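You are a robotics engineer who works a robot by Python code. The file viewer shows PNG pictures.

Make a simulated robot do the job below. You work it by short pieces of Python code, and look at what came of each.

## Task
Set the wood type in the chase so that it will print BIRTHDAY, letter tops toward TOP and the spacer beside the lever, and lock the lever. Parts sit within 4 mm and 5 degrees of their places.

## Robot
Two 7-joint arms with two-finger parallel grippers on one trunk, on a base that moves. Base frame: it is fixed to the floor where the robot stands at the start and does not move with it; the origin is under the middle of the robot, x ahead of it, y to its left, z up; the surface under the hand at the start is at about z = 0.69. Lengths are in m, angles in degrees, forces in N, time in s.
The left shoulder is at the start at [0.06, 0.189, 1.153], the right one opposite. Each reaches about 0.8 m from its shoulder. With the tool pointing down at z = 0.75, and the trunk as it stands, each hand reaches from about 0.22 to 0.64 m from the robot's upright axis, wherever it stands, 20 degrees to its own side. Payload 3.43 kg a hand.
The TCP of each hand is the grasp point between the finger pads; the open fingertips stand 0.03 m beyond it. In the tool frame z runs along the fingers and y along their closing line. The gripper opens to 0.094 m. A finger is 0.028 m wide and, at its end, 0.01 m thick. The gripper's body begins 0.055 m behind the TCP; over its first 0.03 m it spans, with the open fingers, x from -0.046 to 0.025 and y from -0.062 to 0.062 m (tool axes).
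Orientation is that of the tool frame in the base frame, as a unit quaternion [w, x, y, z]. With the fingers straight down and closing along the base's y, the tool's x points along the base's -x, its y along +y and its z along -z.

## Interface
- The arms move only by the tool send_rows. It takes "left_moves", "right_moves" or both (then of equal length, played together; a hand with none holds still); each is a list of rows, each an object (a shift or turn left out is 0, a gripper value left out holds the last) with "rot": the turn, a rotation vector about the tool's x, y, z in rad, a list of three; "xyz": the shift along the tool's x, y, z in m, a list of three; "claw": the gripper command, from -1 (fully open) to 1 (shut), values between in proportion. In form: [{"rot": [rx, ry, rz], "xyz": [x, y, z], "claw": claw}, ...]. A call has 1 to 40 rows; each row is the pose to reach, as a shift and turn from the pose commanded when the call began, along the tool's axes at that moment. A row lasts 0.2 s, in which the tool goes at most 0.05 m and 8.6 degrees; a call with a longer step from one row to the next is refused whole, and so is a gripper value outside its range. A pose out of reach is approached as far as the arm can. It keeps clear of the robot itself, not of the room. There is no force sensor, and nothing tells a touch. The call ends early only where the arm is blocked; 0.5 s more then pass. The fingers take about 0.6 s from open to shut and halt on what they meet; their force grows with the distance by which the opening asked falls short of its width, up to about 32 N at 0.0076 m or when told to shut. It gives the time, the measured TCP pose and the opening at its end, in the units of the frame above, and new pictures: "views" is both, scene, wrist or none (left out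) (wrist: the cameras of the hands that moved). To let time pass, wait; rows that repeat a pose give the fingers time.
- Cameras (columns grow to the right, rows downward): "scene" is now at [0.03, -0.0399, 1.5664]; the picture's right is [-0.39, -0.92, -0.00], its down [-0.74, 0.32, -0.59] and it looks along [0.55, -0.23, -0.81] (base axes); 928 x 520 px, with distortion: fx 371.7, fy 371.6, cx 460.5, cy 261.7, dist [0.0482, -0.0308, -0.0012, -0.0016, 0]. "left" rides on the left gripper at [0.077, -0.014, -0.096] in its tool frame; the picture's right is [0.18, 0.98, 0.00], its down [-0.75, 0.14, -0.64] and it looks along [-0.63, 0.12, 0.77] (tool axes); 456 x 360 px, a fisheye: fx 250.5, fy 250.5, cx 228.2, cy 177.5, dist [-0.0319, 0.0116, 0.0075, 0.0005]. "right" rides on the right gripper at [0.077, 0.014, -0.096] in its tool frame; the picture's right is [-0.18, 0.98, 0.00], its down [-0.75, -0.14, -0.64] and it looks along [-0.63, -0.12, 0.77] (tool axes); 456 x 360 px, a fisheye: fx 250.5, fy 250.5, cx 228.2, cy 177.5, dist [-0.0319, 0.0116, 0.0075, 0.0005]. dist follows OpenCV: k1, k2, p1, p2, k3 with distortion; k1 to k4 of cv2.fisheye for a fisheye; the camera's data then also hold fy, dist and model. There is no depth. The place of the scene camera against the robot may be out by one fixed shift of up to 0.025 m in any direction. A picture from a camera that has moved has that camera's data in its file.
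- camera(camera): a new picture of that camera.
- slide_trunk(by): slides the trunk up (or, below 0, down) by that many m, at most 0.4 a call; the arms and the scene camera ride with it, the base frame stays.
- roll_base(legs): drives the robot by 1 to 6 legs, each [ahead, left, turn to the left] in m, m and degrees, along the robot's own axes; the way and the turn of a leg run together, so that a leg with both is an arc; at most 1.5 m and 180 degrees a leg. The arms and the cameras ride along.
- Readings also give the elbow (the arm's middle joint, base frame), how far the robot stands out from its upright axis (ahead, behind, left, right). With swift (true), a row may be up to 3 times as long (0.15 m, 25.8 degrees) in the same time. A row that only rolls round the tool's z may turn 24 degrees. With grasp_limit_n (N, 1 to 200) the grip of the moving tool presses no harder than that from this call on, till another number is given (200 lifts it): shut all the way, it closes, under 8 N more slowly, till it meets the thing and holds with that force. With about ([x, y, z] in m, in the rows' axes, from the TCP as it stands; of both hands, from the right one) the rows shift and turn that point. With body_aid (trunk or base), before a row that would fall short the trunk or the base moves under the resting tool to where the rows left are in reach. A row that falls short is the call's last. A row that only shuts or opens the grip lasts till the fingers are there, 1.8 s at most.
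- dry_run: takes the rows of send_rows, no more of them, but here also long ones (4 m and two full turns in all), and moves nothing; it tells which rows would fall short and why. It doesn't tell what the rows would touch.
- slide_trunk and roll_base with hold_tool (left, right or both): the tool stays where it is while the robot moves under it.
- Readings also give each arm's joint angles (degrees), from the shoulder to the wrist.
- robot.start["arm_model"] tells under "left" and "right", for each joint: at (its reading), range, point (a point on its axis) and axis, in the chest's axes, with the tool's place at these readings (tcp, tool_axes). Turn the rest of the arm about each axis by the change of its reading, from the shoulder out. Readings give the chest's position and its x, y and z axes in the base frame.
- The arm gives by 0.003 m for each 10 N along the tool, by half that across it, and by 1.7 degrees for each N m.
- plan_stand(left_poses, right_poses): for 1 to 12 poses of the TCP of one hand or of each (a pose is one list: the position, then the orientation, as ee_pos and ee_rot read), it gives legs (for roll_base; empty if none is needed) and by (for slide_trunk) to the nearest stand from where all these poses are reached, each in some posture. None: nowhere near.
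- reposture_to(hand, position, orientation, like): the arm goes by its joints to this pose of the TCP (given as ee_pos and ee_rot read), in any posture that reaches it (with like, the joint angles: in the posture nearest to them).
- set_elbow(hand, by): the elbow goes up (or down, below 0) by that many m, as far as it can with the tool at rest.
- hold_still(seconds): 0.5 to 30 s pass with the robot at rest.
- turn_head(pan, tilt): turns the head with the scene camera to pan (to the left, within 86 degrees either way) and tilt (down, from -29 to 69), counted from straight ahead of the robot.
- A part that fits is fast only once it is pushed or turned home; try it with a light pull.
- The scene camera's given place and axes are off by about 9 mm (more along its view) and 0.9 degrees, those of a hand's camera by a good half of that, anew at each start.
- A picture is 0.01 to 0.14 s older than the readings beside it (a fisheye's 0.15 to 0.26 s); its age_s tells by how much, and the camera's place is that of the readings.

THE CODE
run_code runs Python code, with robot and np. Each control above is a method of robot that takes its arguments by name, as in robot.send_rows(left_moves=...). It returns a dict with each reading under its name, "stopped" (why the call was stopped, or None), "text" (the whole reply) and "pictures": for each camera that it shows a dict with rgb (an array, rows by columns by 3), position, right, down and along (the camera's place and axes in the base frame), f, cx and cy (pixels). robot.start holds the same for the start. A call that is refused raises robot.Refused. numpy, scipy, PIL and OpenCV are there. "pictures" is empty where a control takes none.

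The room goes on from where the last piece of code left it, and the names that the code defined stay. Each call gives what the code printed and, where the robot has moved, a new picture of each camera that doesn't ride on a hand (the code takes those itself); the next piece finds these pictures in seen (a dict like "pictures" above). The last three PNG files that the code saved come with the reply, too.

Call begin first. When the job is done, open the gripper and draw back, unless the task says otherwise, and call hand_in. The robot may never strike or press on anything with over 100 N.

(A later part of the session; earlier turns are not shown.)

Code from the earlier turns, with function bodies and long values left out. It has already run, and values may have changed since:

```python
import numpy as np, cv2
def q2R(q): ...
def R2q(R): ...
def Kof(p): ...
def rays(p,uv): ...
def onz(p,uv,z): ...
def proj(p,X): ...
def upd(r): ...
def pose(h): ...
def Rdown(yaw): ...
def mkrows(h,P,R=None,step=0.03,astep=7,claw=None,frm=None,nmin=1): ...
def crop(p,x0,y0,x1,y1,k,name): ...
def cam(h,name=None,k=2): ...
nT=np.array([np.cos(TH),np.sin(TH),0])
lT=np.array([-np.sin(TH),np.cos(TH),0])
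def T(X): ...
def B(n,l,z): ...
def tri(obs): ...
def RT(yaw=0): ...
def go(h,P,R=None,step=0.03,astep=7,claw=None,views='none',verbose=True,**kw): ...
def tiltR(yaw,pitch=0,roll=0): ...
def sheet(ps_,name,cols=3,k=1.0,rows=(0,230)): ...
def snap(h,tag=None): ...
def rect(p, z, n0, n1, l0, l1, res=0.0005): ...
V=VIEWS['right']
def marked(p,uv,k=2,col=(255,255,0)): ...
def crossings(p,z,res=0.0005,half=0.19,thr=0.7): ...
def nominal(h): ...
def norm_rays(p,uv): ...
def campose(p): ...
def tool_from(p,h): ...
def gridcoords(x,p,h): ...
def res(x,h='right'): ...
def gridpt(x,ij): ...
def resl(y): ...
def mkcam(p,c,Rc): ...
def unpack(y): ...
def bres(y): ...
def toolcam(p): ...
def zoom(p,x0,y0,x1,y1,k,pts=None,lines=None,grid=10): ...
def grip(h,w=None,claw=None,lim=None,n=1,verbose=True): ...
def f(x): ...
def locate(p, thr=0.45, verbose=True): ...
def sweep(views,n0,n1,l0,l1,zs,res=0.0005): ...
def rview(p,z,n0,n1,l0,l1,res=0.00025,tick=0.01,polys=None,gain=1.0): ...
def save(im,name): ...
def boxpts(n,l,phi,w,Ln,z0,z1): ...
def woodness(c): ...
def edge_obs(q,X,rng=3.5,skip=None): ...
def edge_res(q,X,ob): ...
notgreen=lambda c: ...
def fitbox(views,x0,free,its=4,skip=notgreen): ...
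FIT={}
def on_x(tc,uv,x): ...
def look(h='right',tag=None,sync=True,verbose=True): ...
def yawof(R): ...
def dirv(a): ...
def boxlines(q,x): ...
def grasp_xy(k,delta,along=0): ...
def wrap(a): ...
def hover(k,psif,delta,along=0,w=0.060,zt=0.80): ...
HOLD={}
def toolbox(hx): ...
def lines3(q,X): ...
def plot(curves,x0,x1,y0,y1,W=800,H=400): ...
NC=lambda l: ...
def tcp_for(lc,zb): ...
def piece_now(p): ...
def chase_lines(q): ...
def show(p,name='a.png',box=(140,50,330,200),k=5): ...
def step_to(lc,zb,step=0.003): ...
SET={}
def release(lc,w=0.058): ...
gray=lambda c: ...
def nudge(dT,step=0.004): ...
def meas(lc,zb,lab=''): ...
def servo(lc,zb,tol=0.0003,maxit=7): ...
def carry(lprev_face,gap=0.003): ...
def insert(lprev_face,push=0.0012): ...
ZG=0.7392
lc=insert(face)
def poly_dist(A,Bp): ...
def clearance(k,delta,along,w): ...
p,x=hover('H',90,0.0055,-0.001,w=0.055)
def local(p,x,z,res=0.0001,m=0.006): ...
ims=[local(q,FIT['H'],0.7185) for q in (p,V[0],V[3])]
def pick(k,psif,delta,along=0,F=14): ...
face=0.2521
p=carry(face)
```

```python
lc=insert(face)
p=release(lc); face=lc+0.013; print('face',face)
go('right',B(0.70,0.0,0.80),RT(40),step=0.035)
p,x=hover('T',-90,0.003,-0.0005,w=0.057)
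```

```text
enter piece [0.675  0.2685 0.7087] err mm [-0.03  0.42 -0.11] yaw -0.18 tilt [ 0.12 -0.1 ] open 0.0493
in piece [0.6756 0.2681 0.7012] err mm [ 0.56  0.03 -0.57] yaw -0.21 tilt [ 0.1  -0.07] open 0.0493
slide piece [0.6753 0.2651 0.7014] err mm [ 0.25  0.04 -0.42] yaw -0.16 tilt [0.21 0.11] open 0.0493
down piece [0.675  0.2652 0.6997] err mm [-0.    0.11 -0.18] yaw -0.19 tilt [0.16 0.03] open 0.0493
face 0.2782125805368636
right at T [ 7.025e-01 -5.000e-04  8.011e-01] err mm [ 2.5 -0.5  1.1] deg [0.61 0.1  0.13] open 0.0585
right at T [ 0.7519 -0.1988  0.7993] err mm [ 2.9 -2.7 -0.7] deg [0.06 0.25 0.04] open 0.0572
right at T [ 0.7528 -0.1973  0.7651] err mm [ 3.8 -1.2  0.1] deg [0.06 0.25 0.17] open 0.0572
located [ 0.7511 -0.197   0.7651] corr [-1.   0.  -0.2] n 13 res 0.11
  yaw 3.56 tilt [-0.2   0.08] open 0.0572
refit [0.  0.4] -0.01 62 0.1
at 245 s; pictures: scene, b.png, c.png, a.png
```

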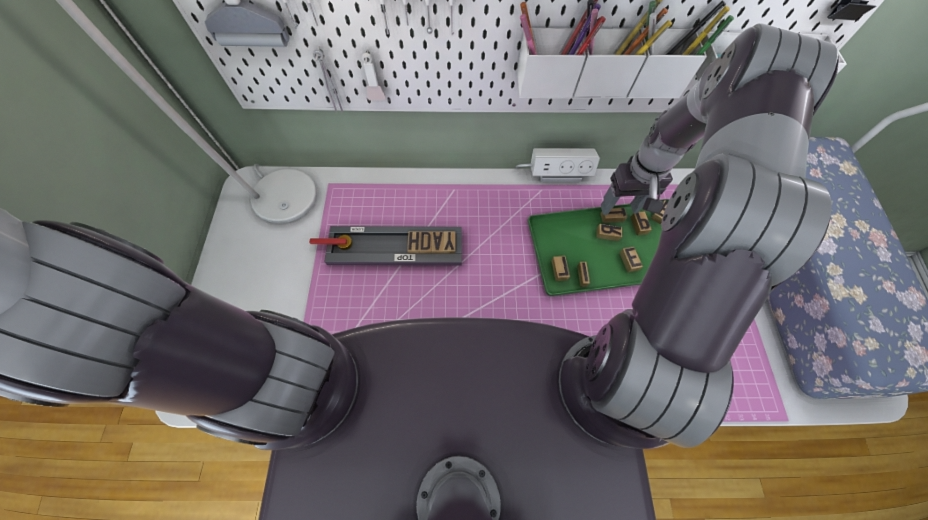

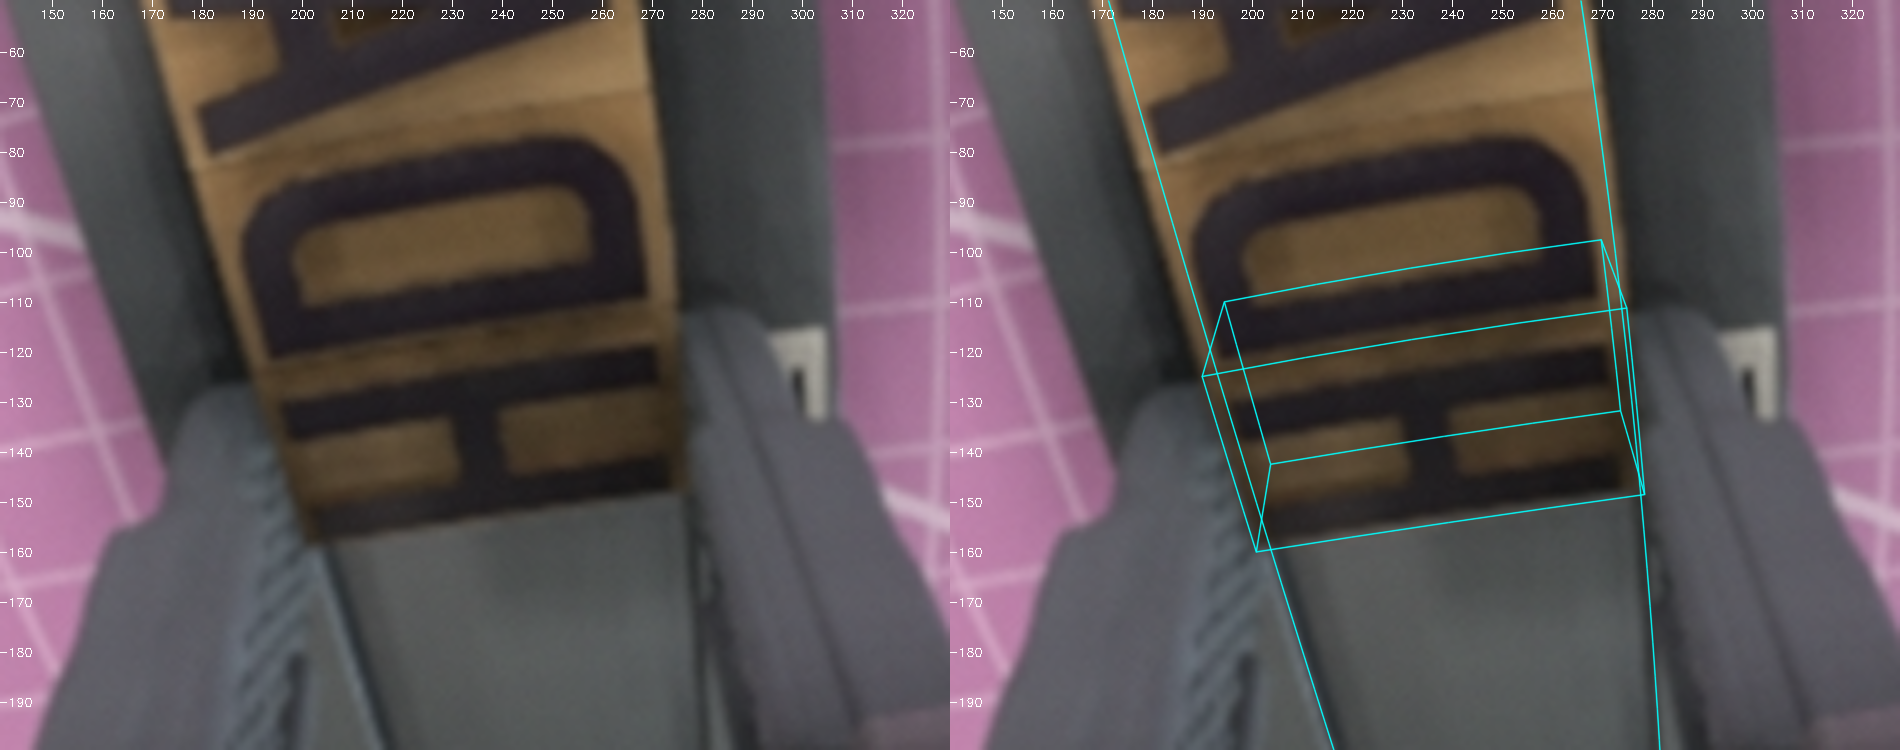

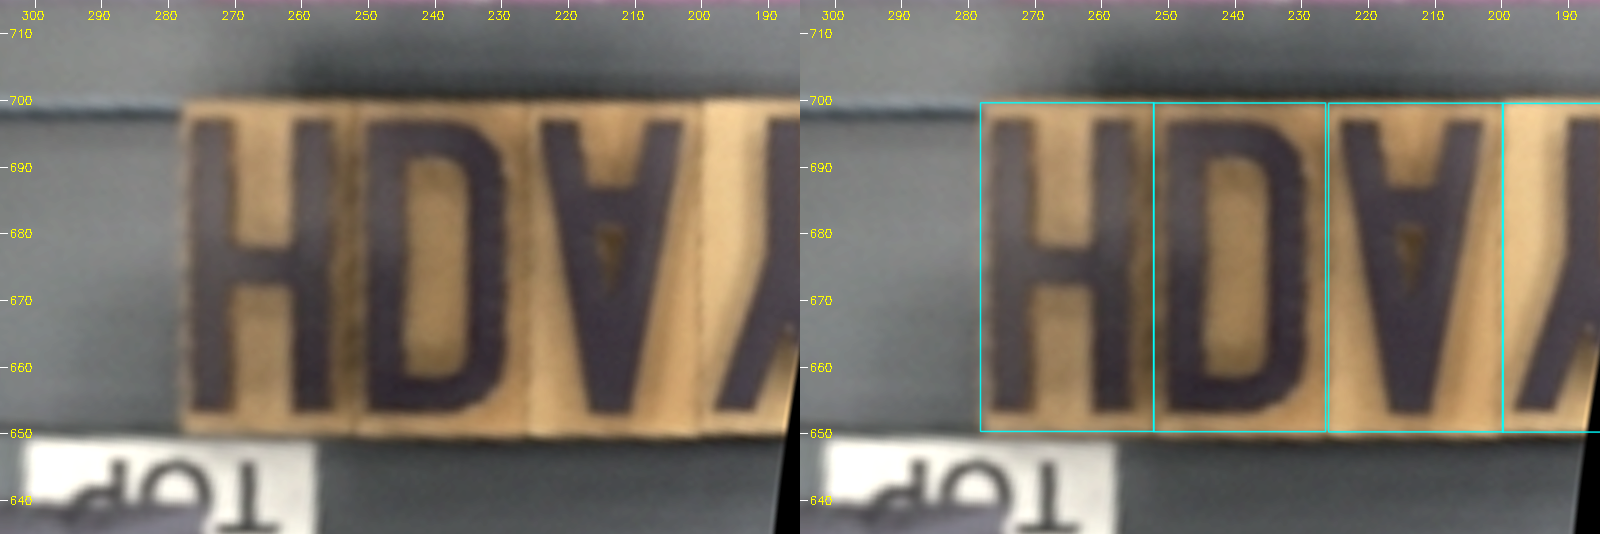

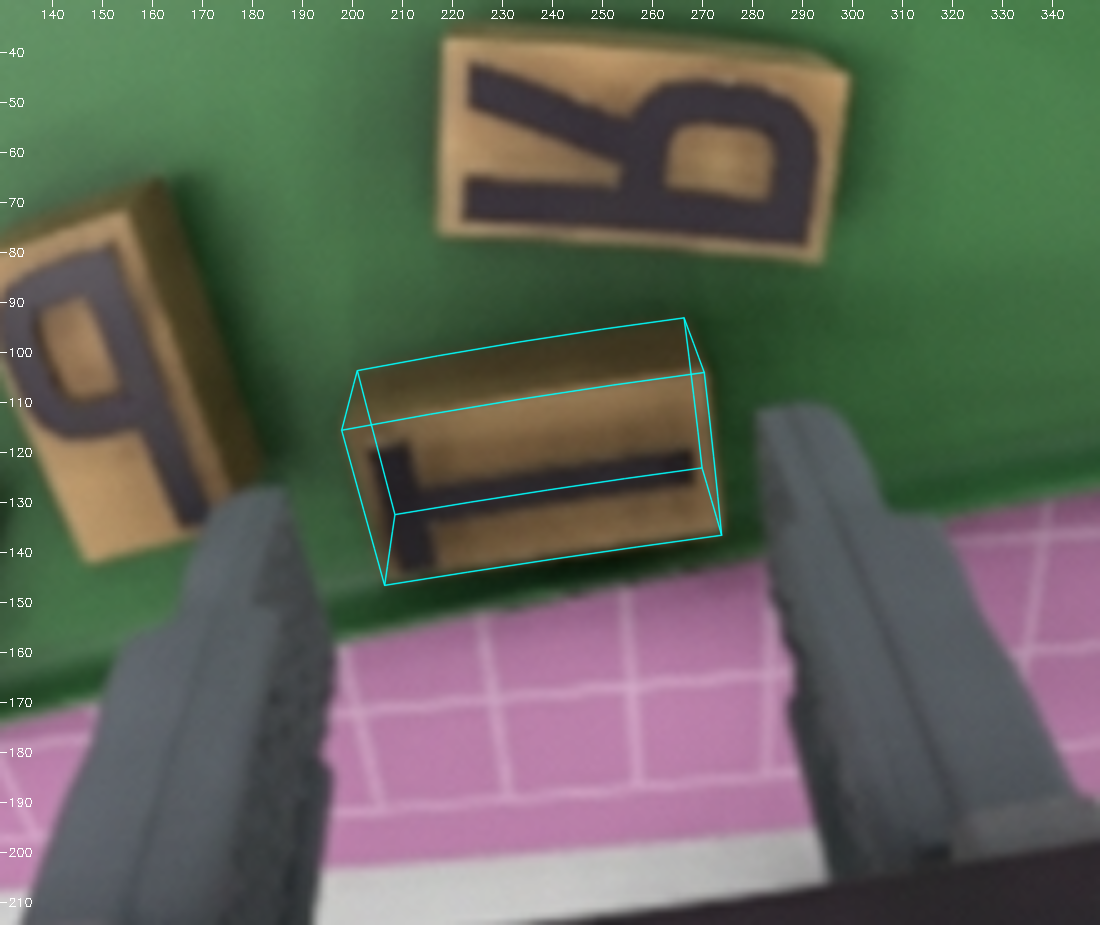

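```python
FIT['T'][:3]=(FIT['T'][:3]+x[:3])/2; FIT['T'][3]=0.026
p=pick('T',-90,0.003,-0.0005)
go('right',B(0.70,-0.05,0.79),RT(-25))
p=carry(face)
```

```text
above off mm [-0.6 -0.7 -0.2] yaw 0.09
  above off mm [ 0.6  0.4 -0.1] yaw 0.17
  above off mm [ 0.6  0.4 -0.2] yaw 0.18
  above off mm [ 0.6  0.4 -0.1] yaw 0.18
  down off mm [-0.4  0.   0.6]
opening 0.0493 None
in hand [-0.0035  0.0002  0.      0.026   0.0498  0.0231  0.0443] was off y -0.0003
right at T [ 0.7005 -0.0483  0.7915] err mm [0.5 1.7 1.5] deg [0.12 0.11 0.19] open 0.0493
right at T [0.6755 0.2993 0.7895] err mm [0.6 1.6 0.2] deg [-0.03  0.16  0.06] open 0.0493
servo piece [0.6757 0.294  0.7286] err mm [ 0.67 -0.21  0.61] yaw -0.18 tilt [-0.16  0.01] open 0.0493
servo piece [0.6758 0.2934 0.7142] err mm [ 0.74 -0.8   0.41] yaw -0.18 tilt [-0.16  0.  ] open 0.0493
servo piece [0.6753 0.2946 0.7139] err mm [0.22 0.38 0.08] yaw -0.17 tilt [-0.16 -0.01] open 0.0493
at 264 s; pictures: scene, a.png, c.png
```

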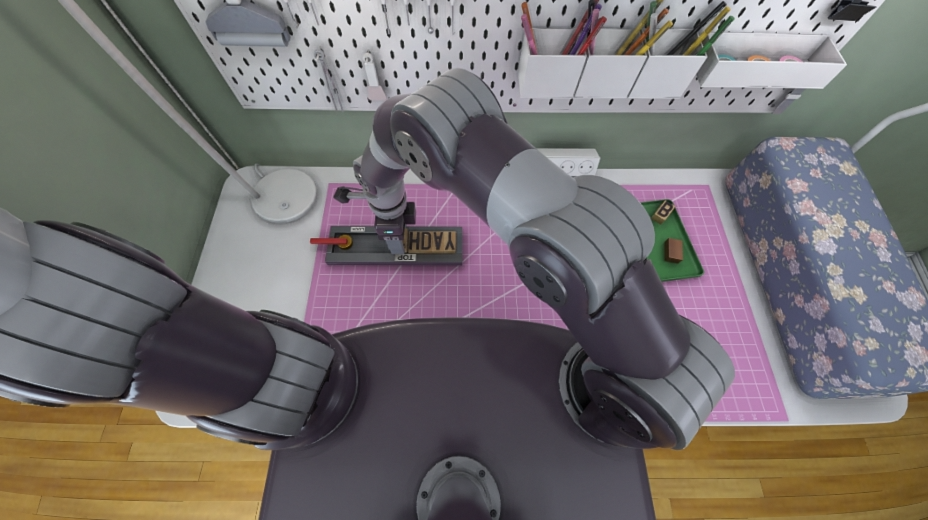

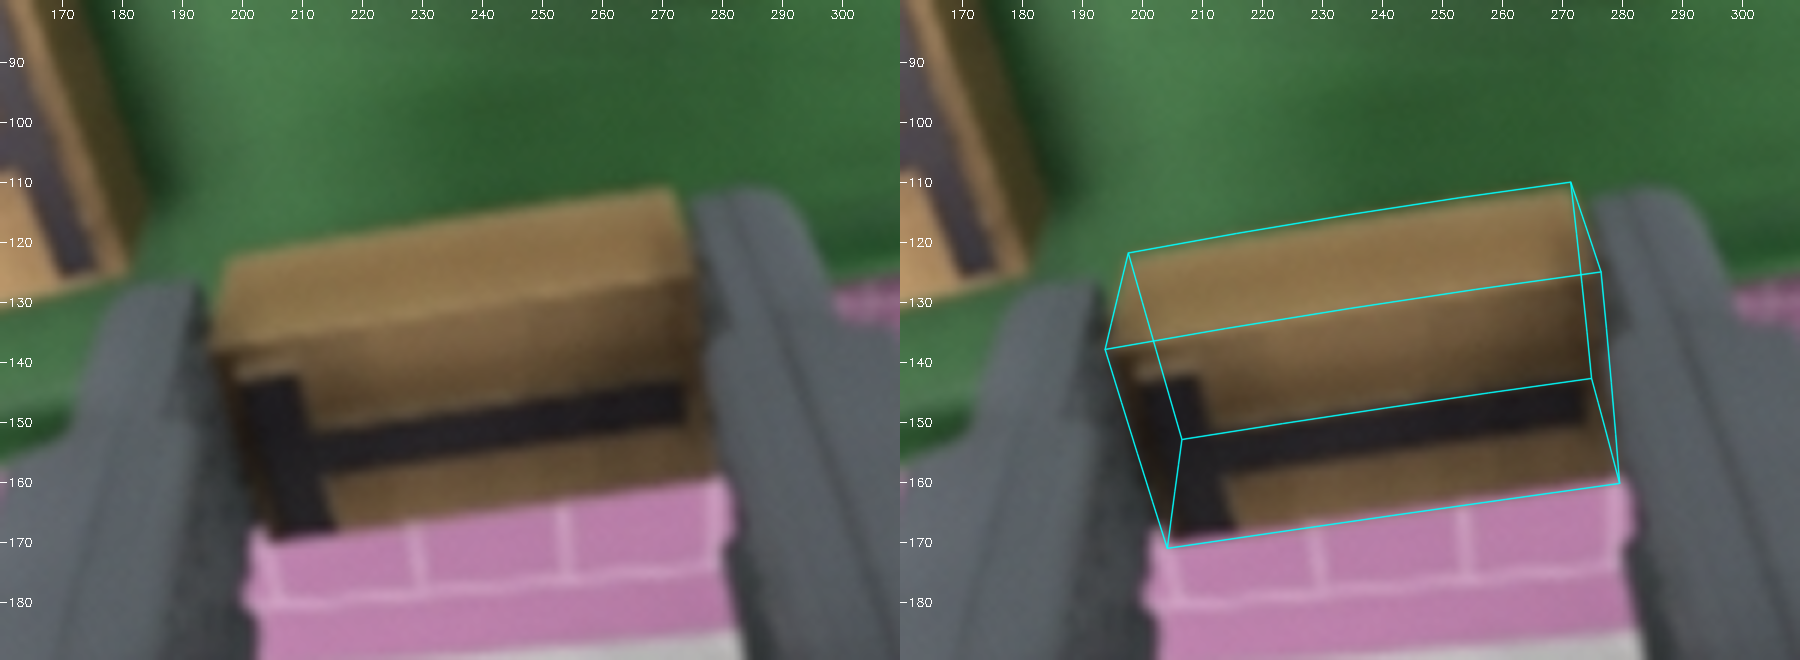

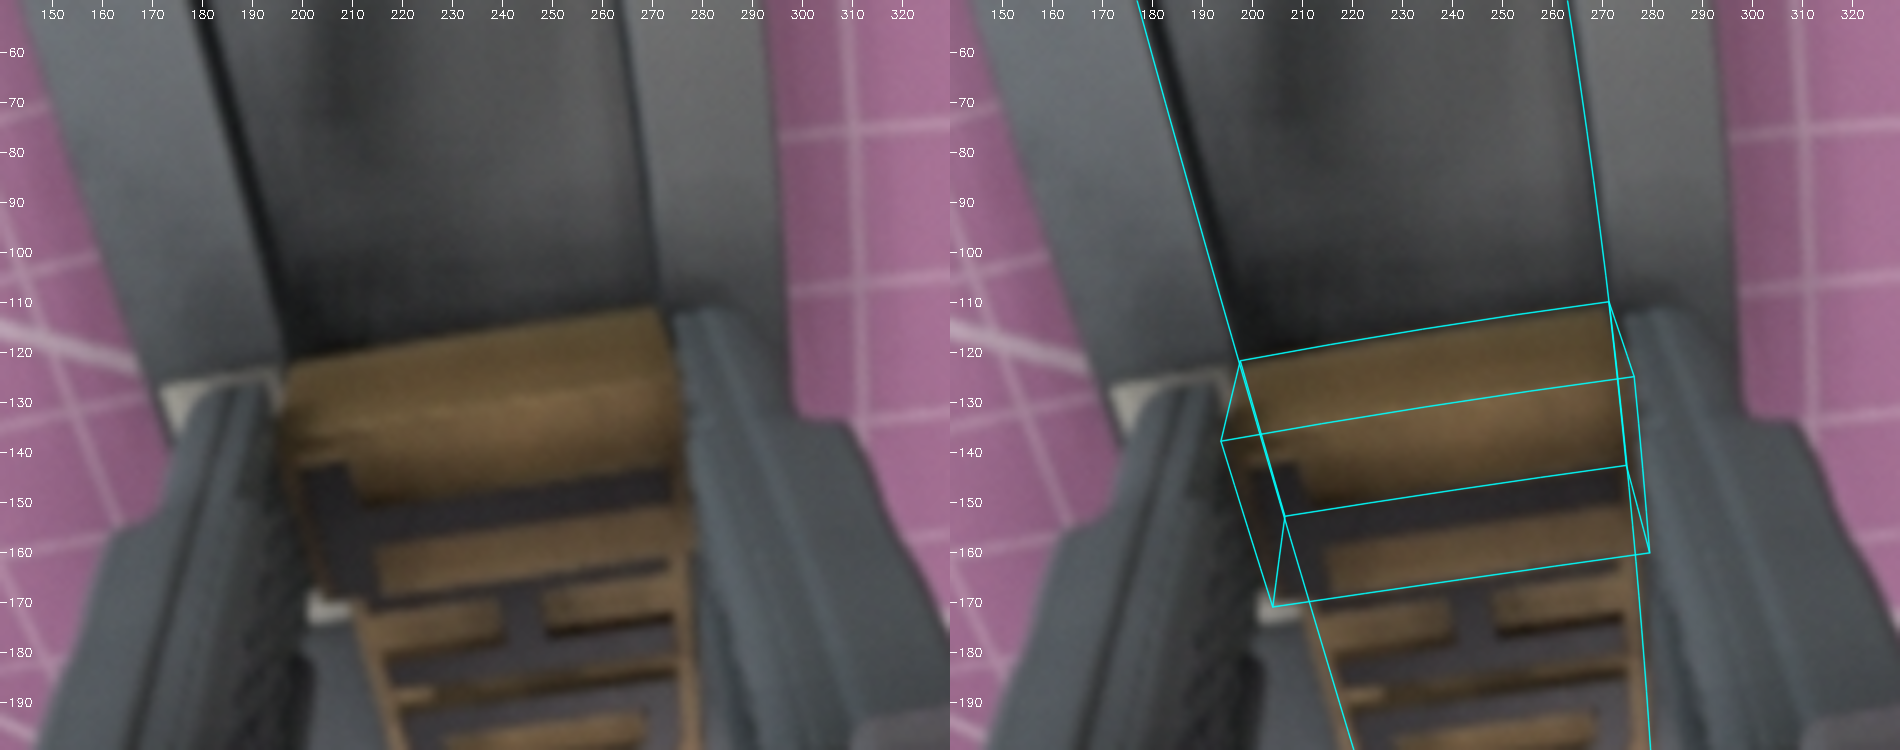

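```python
lc=insert(face)
p=release(lc); face=lc+0.013; print('face',face)
p,x=hover('R',90,0.003,0,w=0.06)
```

```text
enter piece [0.6755 0.2941 0.7085] err mm [ 0.45 -0.13 -0.33] yaw -0.16 tilt [-0.14 -0.01] open 0.0493
in piece [0.6751 0.2952 0.7013] err mm [ 0.1   0.94 -0.48] yaw -0.14 tilt [-0.08  0.01] open 0.0493
slide piece [0.6754 0.291  0.7018] err mm [ 0.41 -0.23 -0.04] yaw -0.16 tilt [-0.13  0.3 ] open 0.0493
down piece [0.6752 0.2911 0.7001] err mm [ 0.13 -0.07  0.25] yaw -0.15 tilt [-0.13  0.07] open 0.0493
face 0.3041417167600688
right at T [ 0.7074 -0.1795  0.8001] err mm [-1.5 -0.9  0.1] deg [ 0.09  0.24 -0.02] open 0.0604
right at T [ 0.7095 -0.18    0.7637] err mm [ 0.6 -1.4 -1.3] deg [-0.14  0.22 -0.13] open 0.0604
located [ 0.7087 -0.1789  0.7644] corr [-0.6  0.9  0.1] n 17 res 0.09
  yaw -9.5 tilt [-0.17 -0.04] open 0.0604
refit [-0.3 -0. ] -0.31 31 0.15
at 276 s; pictures: scene, b.png, c.png, a.png
```

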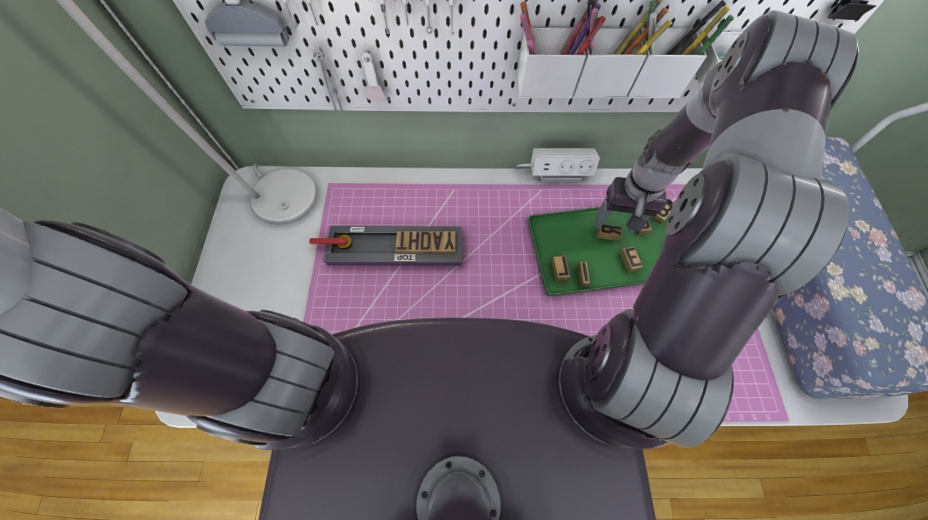

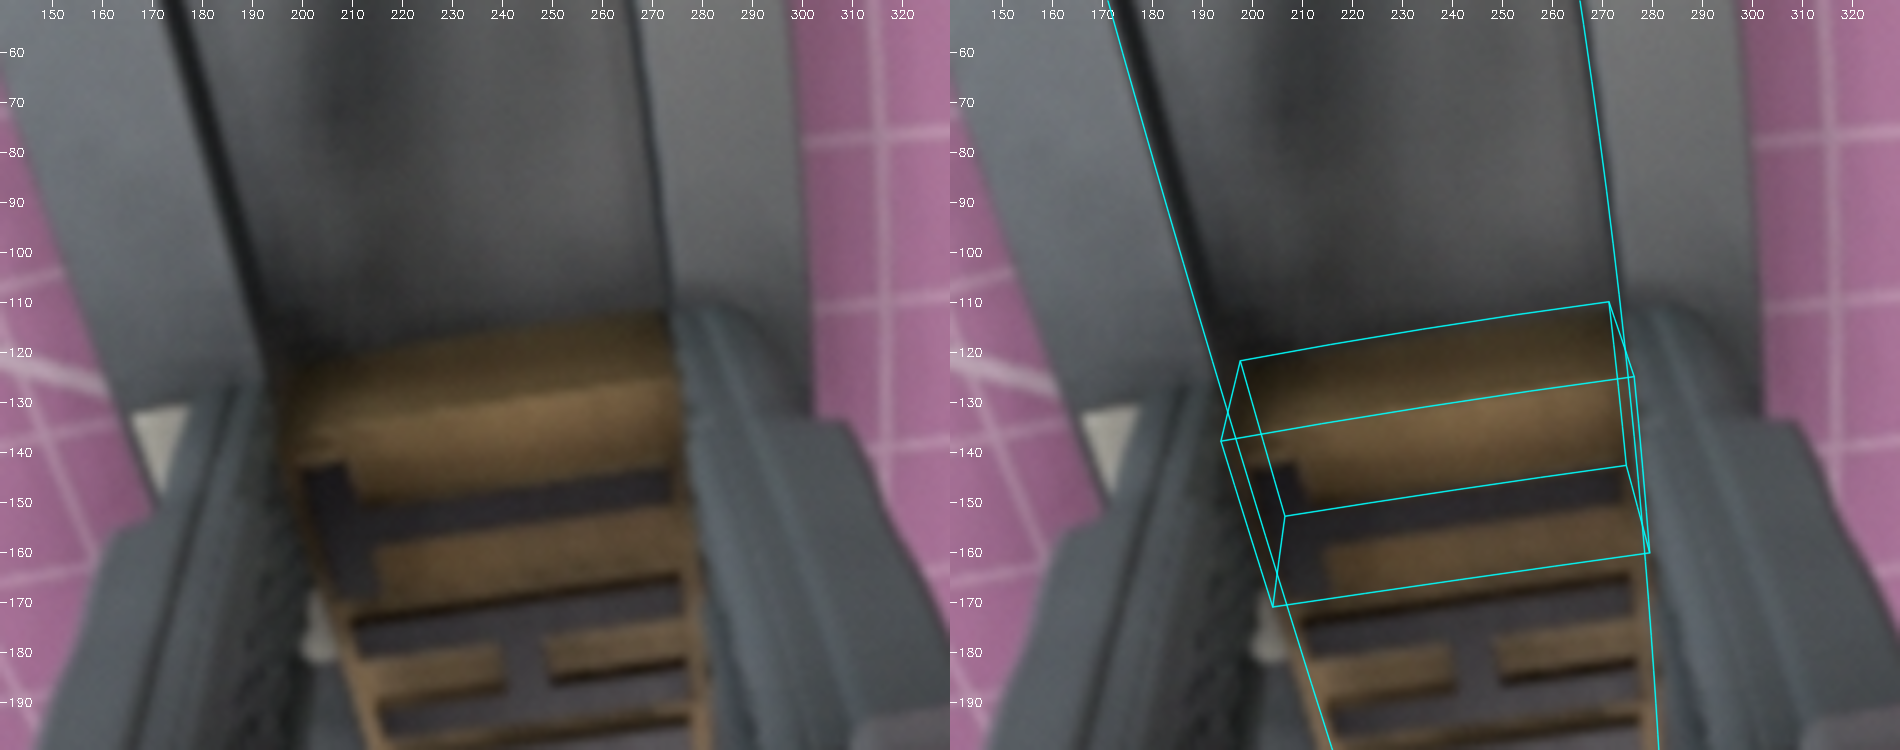

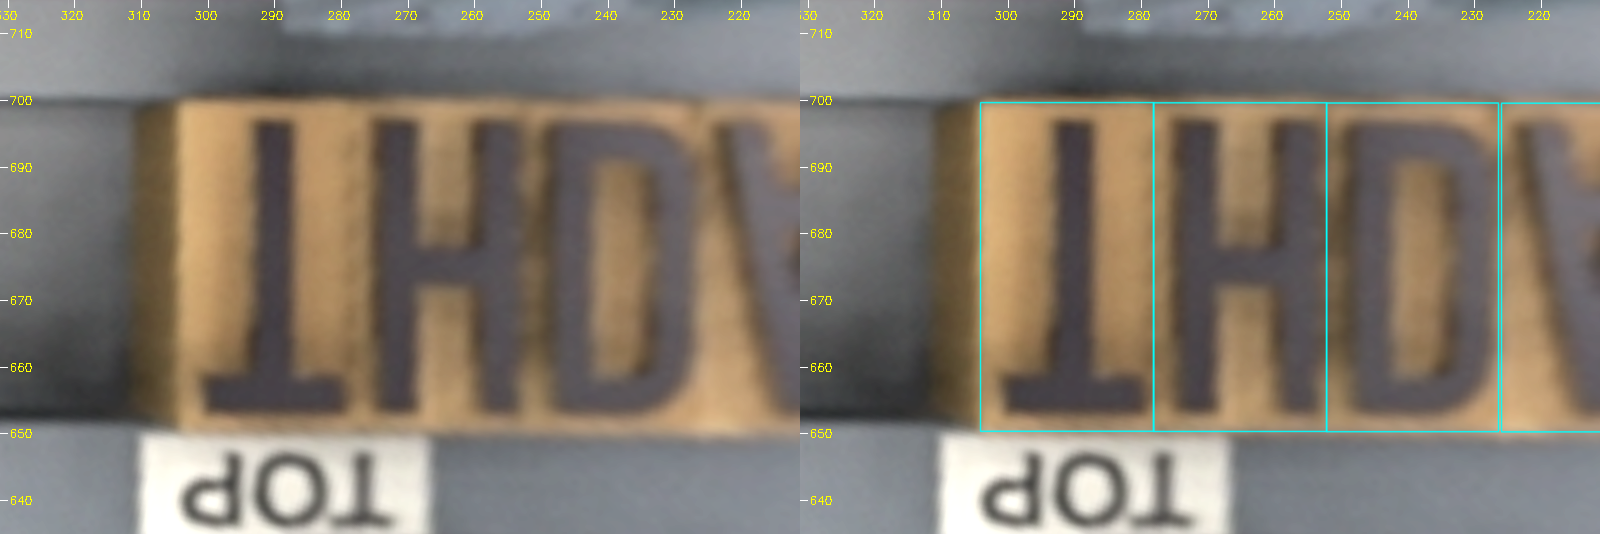

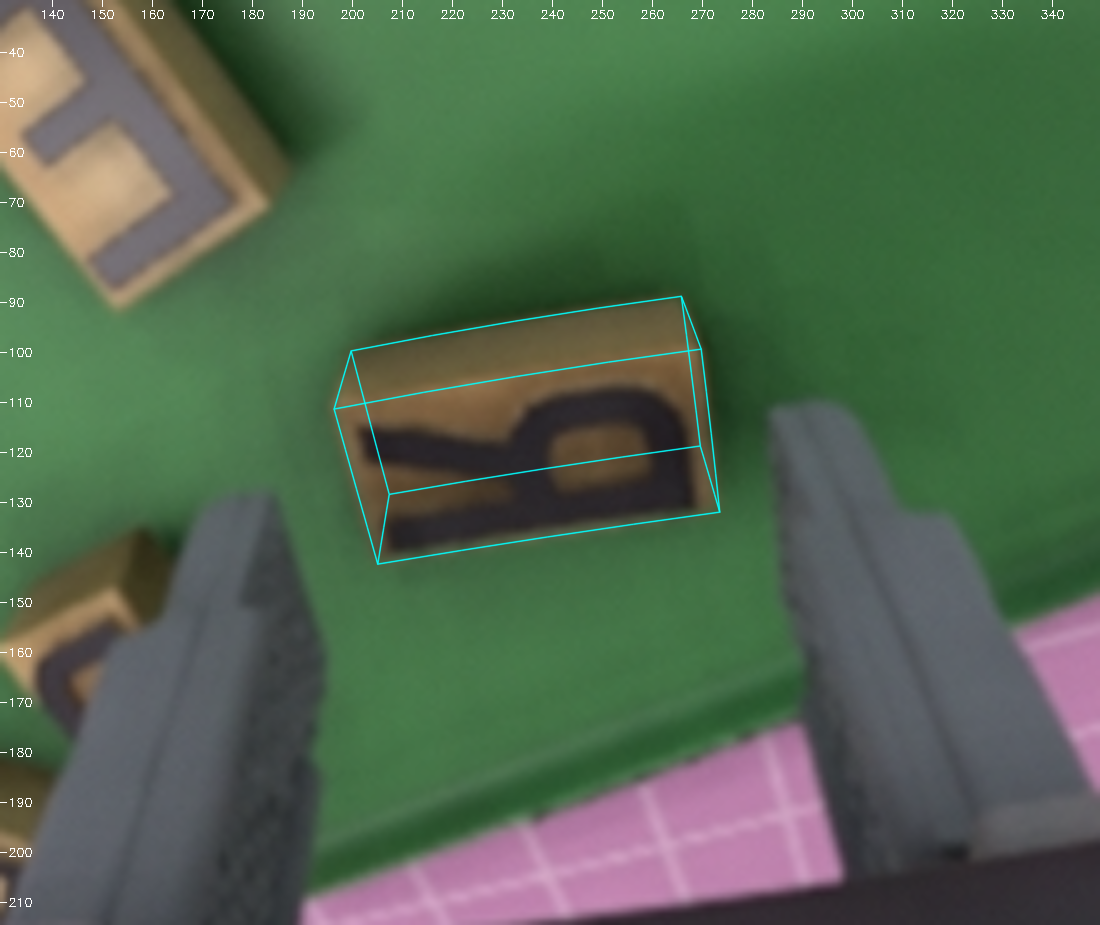

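```python
FIT['R'][:3]=(FIT['R'][:3]+x[:3])/2; FIT['R'][3]=0.026
p=pick('R',90,0.003,0)
p=carry(face)
```

```text
above off mm [-0.8  0.2 -0.2] yaw 0.12
  above off mm [-0.2 -0.6  0.1] yaw 0.13
  above off mm [-0.5  0.6  0.4] yaw 0.14
  above off mm [ 0.2 -0.3 -0.3] yaw 0.14
  down off mm [ 0.2 -0.6  0.6]
opening 0.0496 None
in hand [0.0032 0.0002 0.     0.026  0.0498 0.0234 0.0446] was off y 0.0008
right at T [0.6765 0.324  0.7893] err mm [ 1.3  0.7 -0.3] deg [ 0.06 -0.32 -0.26] open 0.0496
servo piece [0.6752 0.3196 0.7278] err mm [ 0.18 -0.57 -0.16] yaw 0.17 tilt [-0.23 -0.  ] open 0.0496
servo piece [0.675  0.3209 0.713 ] err mm [-0.05  0.78 -0.75] yaw 0.18 tilt [-0.24 -0.04] open 0.0496
at 293 s; pictures: scene, a.png, c.png
```

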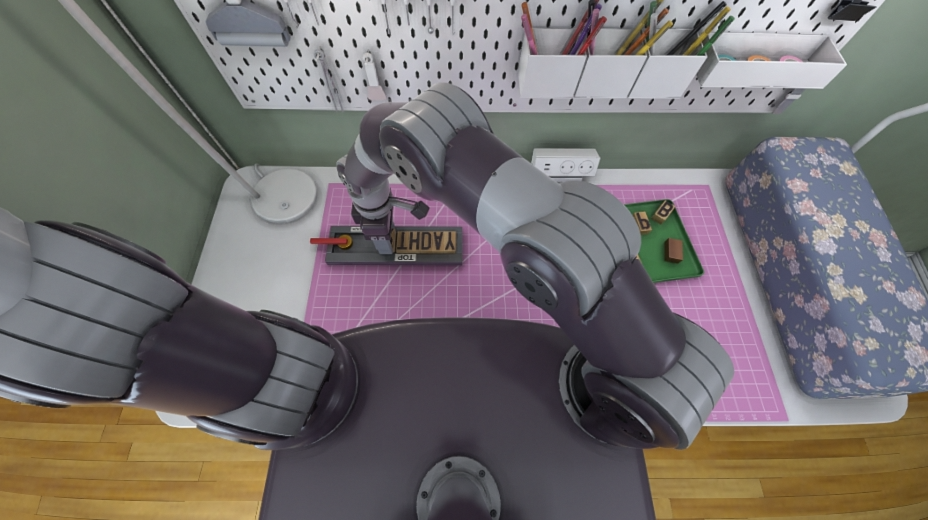

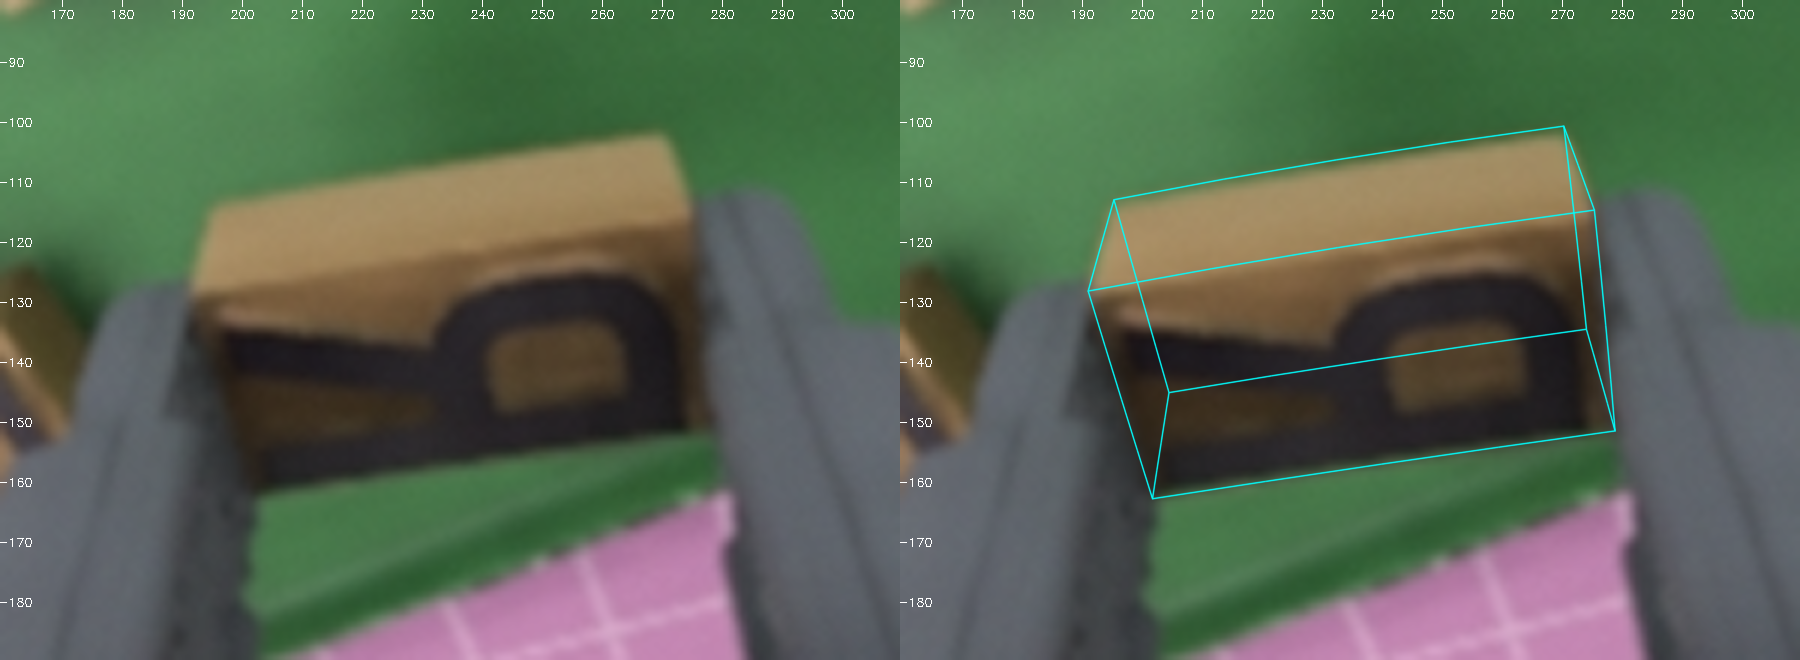

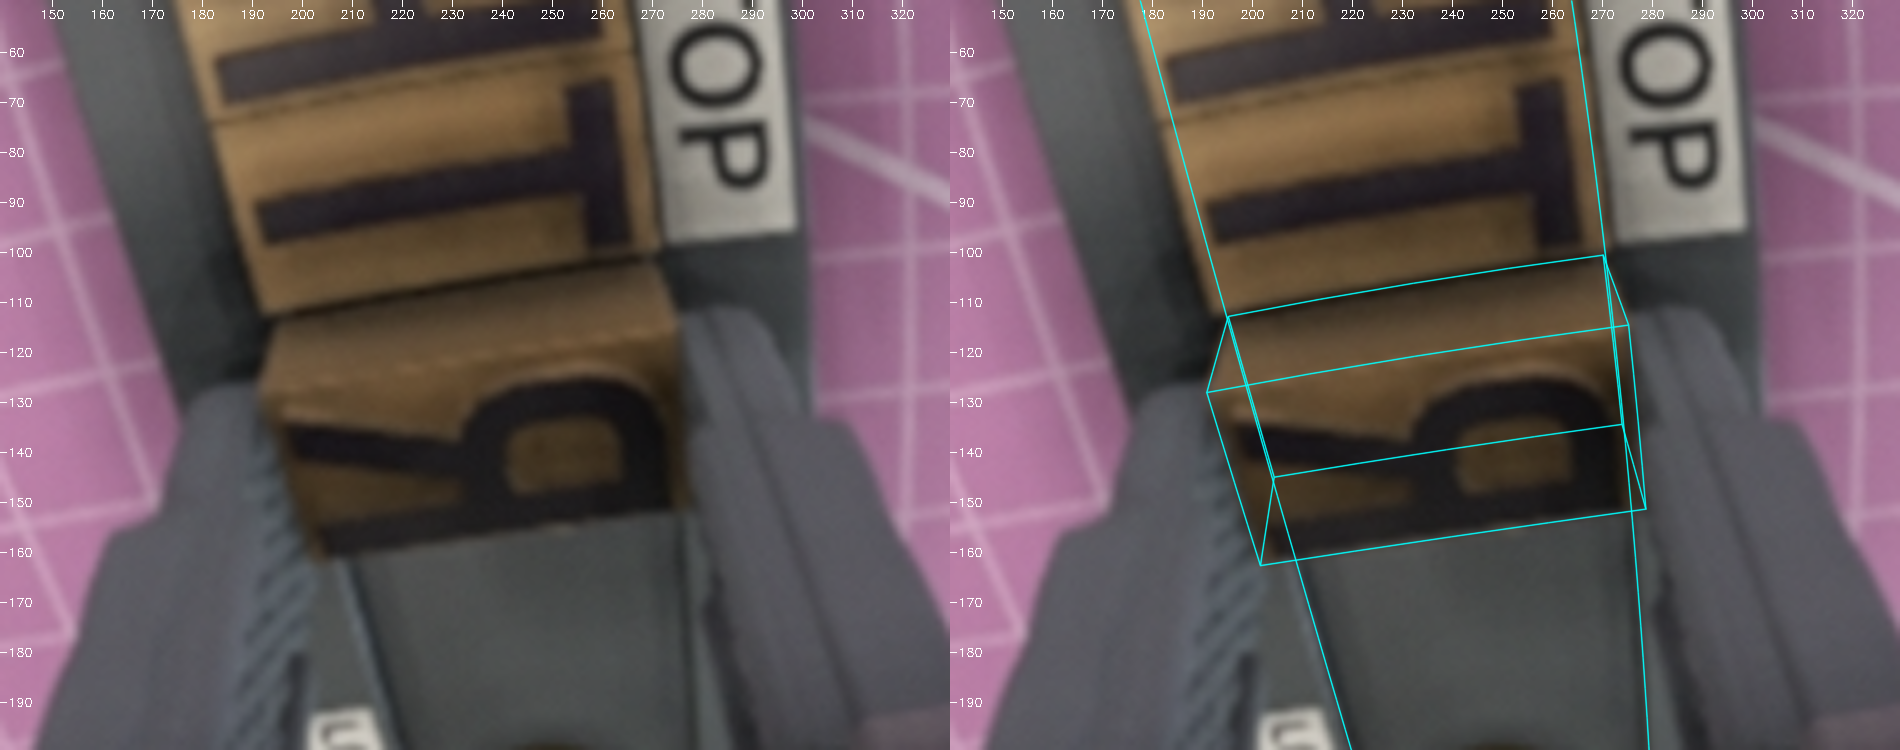

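```python
lc=insert(face)
p=release(lc); face=lc+0.013; print('face',face)
FIT['I'][2]=180.3; print(clearance('I',0.0085,0,0.06))
p,x=hover('I',90,0.0085,0,w=0.06)
```

```text
enter piece [0.6751 0.3204 0.7082] err mm [ 0.05  0.23 -0.6 ] yaw 0.17 tilt [-0.24 -0.  ] open 0.0496
in piece [0.6757 0.3206 0.7013] err mm [ 0.59  0.43 -0.47] yaw 0.17 tilt [-0.24 -0.01] open 0.0496
slide piece [0.6757 0.3163 0.7017] err mm [ 0.62 -0.8  -0.08] yaw 0.09 tilt [-0.25  0.19] open 0.0496
down piece [0.6754 0.3165 0.7   ] err mm [ 0.38 -0.65  0.12] yaw 0.16 tilt [-0.21  0.09] open 0.0496
face 0.3294909785330559
{}
right at T [ 0.6007 -0.0956  0.801 ] err mm [-1.9  0.4  1. ] deg [ 0.13  0.19 -0.14] open 0.0604
right at T [ 0.6013 -0.096   0.765 ] err mm [-1.3  0.   0. ] deg [ 0.06  0.09 -0.05] open 0.0604
located [ 0.6021 -0.0967  0.7658] corr [ 0.9 -0.3 -0.1] n 39 res 0.13
  yaw 90.16 tilt [0.02 0.04] open 0.0604
refit [ 0.3 -0.5] -0.09 42 0.07
at 305 s; pictures: scene, b.png, c.png, a.png
```

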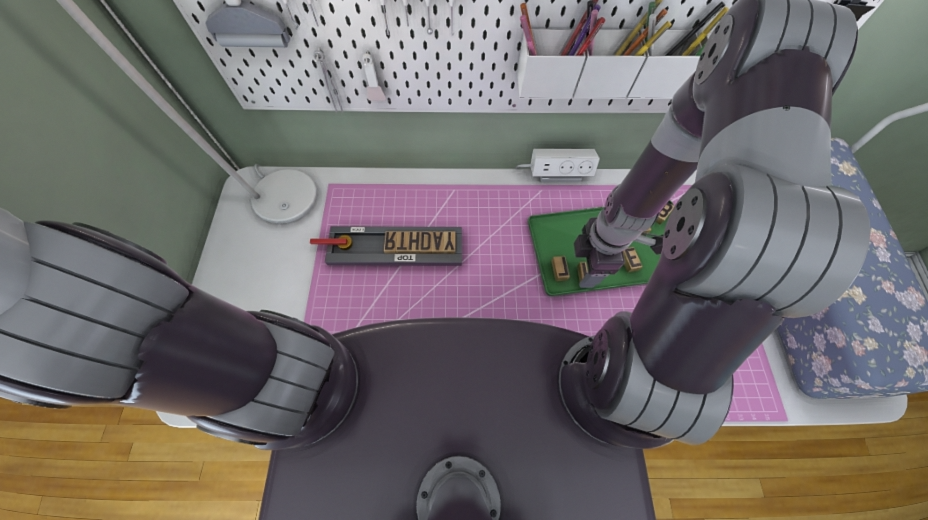

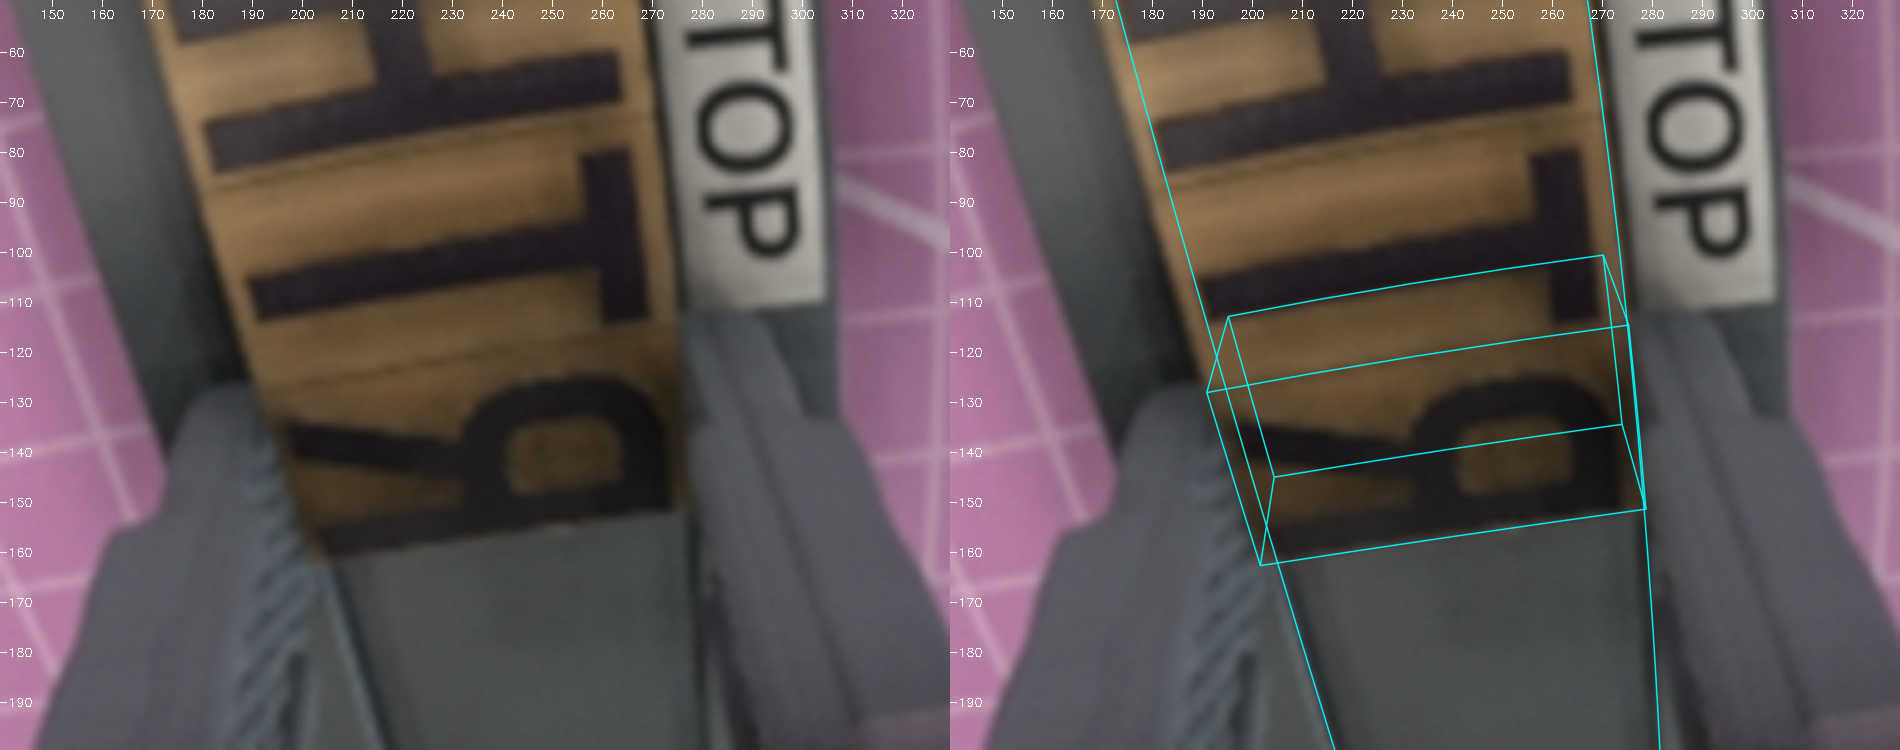

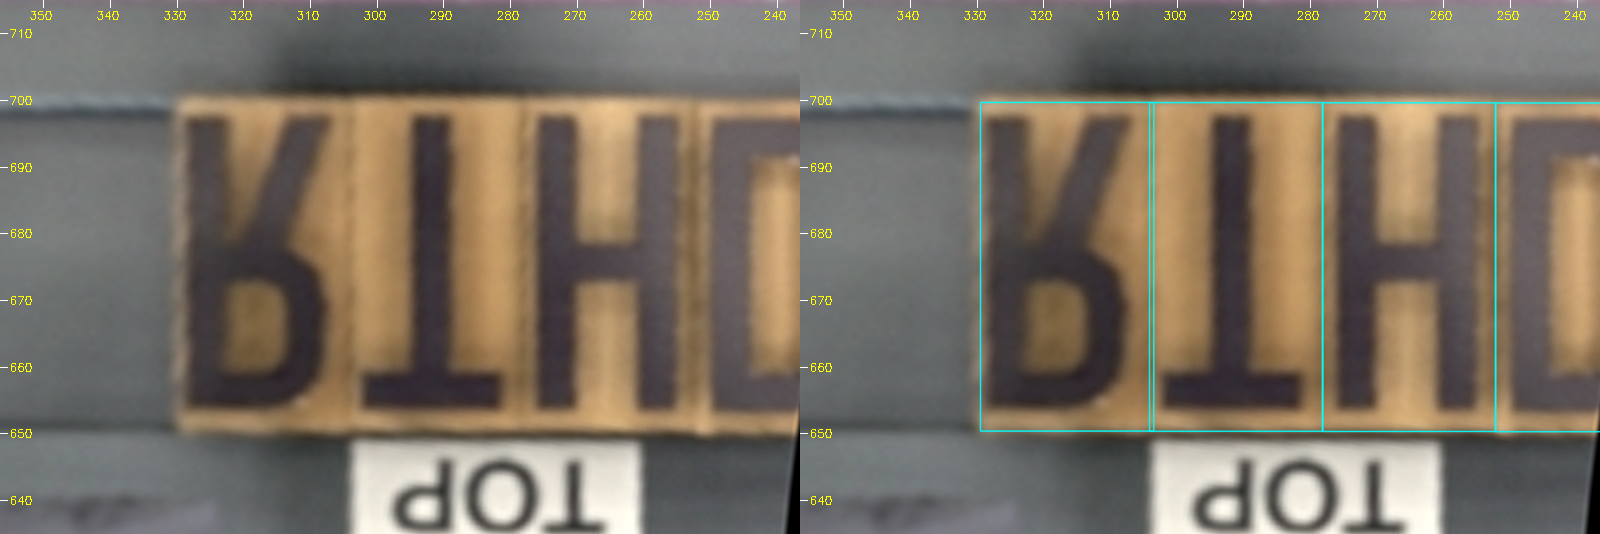

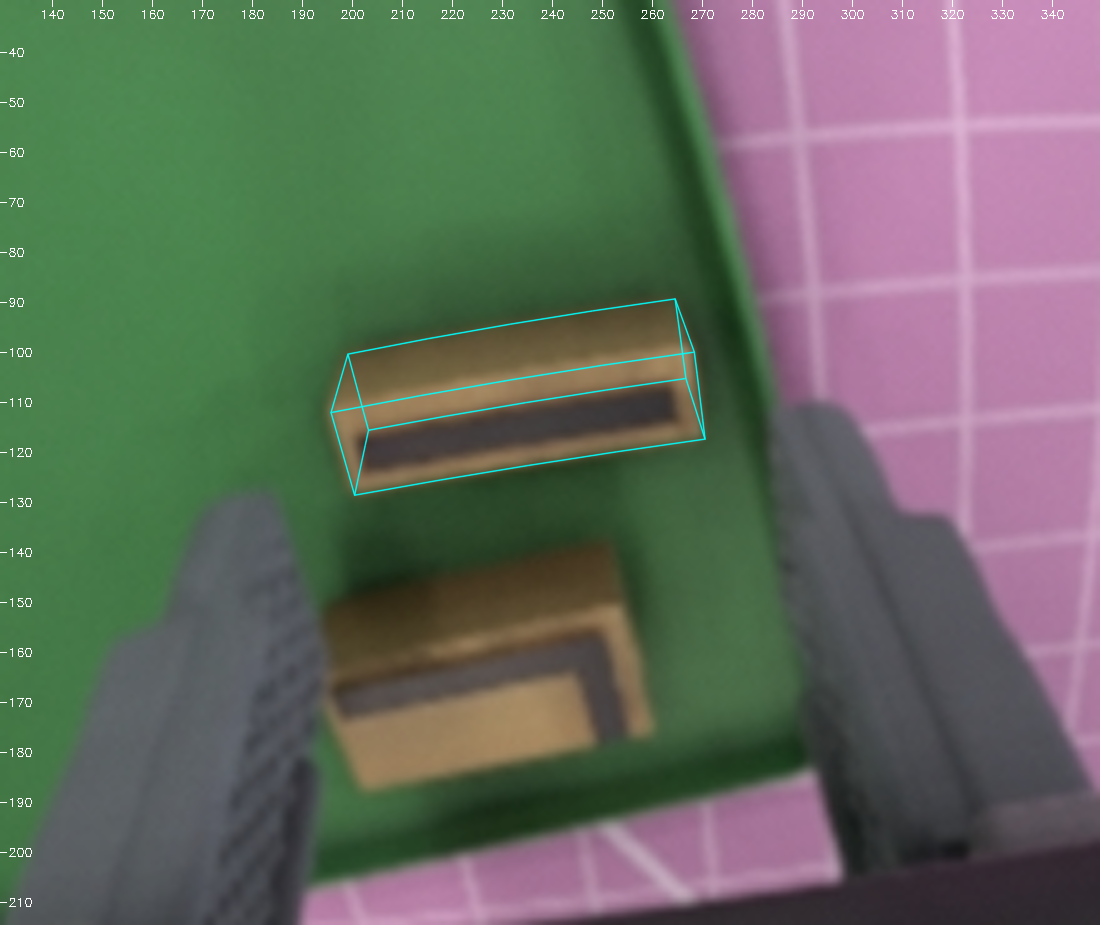

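```python
face=0.3298
FIT['I'][:3]=(FIT['I'][:3]+x[:3])/2; FIT['I'][3]=0.0135
p=pick('I',90,0.0085,0)
p=carry(face)
```

```text
above off mm [ 0.5 -0.7  0.9] yaw -0.13
  above off mm [-0.2 -0.1  0.3] yaw -0.14
  down off mm [-0.   0.1 -0.2]
opening 0.0494 None
in hand [0.009  0.0002 0.     0.0135 0.0498 0.0228 0.044 ] was off y -0.0001
right at T [0.6764 0.3483 0.7884] err mm [ 1.1 -0.3 -0.6] deg [-0.1  -0.35  0.06] open 0.0494
servo piece [0.6748 0.3402 0.7284] err mm [-0.25  0.61  0.41] yaw -0.38 tilt [0.17 0.19] open 0.0494
servo piece [0.6754 0.3398 0.7137] err mm [ 0.3   0.21 -0.11] yaw -0.37 tilt [0.15 0.18] open 0.0494
servo piece [0.6755 0.3398 0.7138] err mm [ 0.42  0.24 -0.03] yaw -0.38 tilt [0.17 0.18] open 0.0494
servo piece [0.6752 0.3396 0.7139] err mm [0.08 0.06 0.06] yaw -0.38 tilt [0.18 0.19] open 0.0494
at 321 s; pictures: scene, a.png, c.png
```

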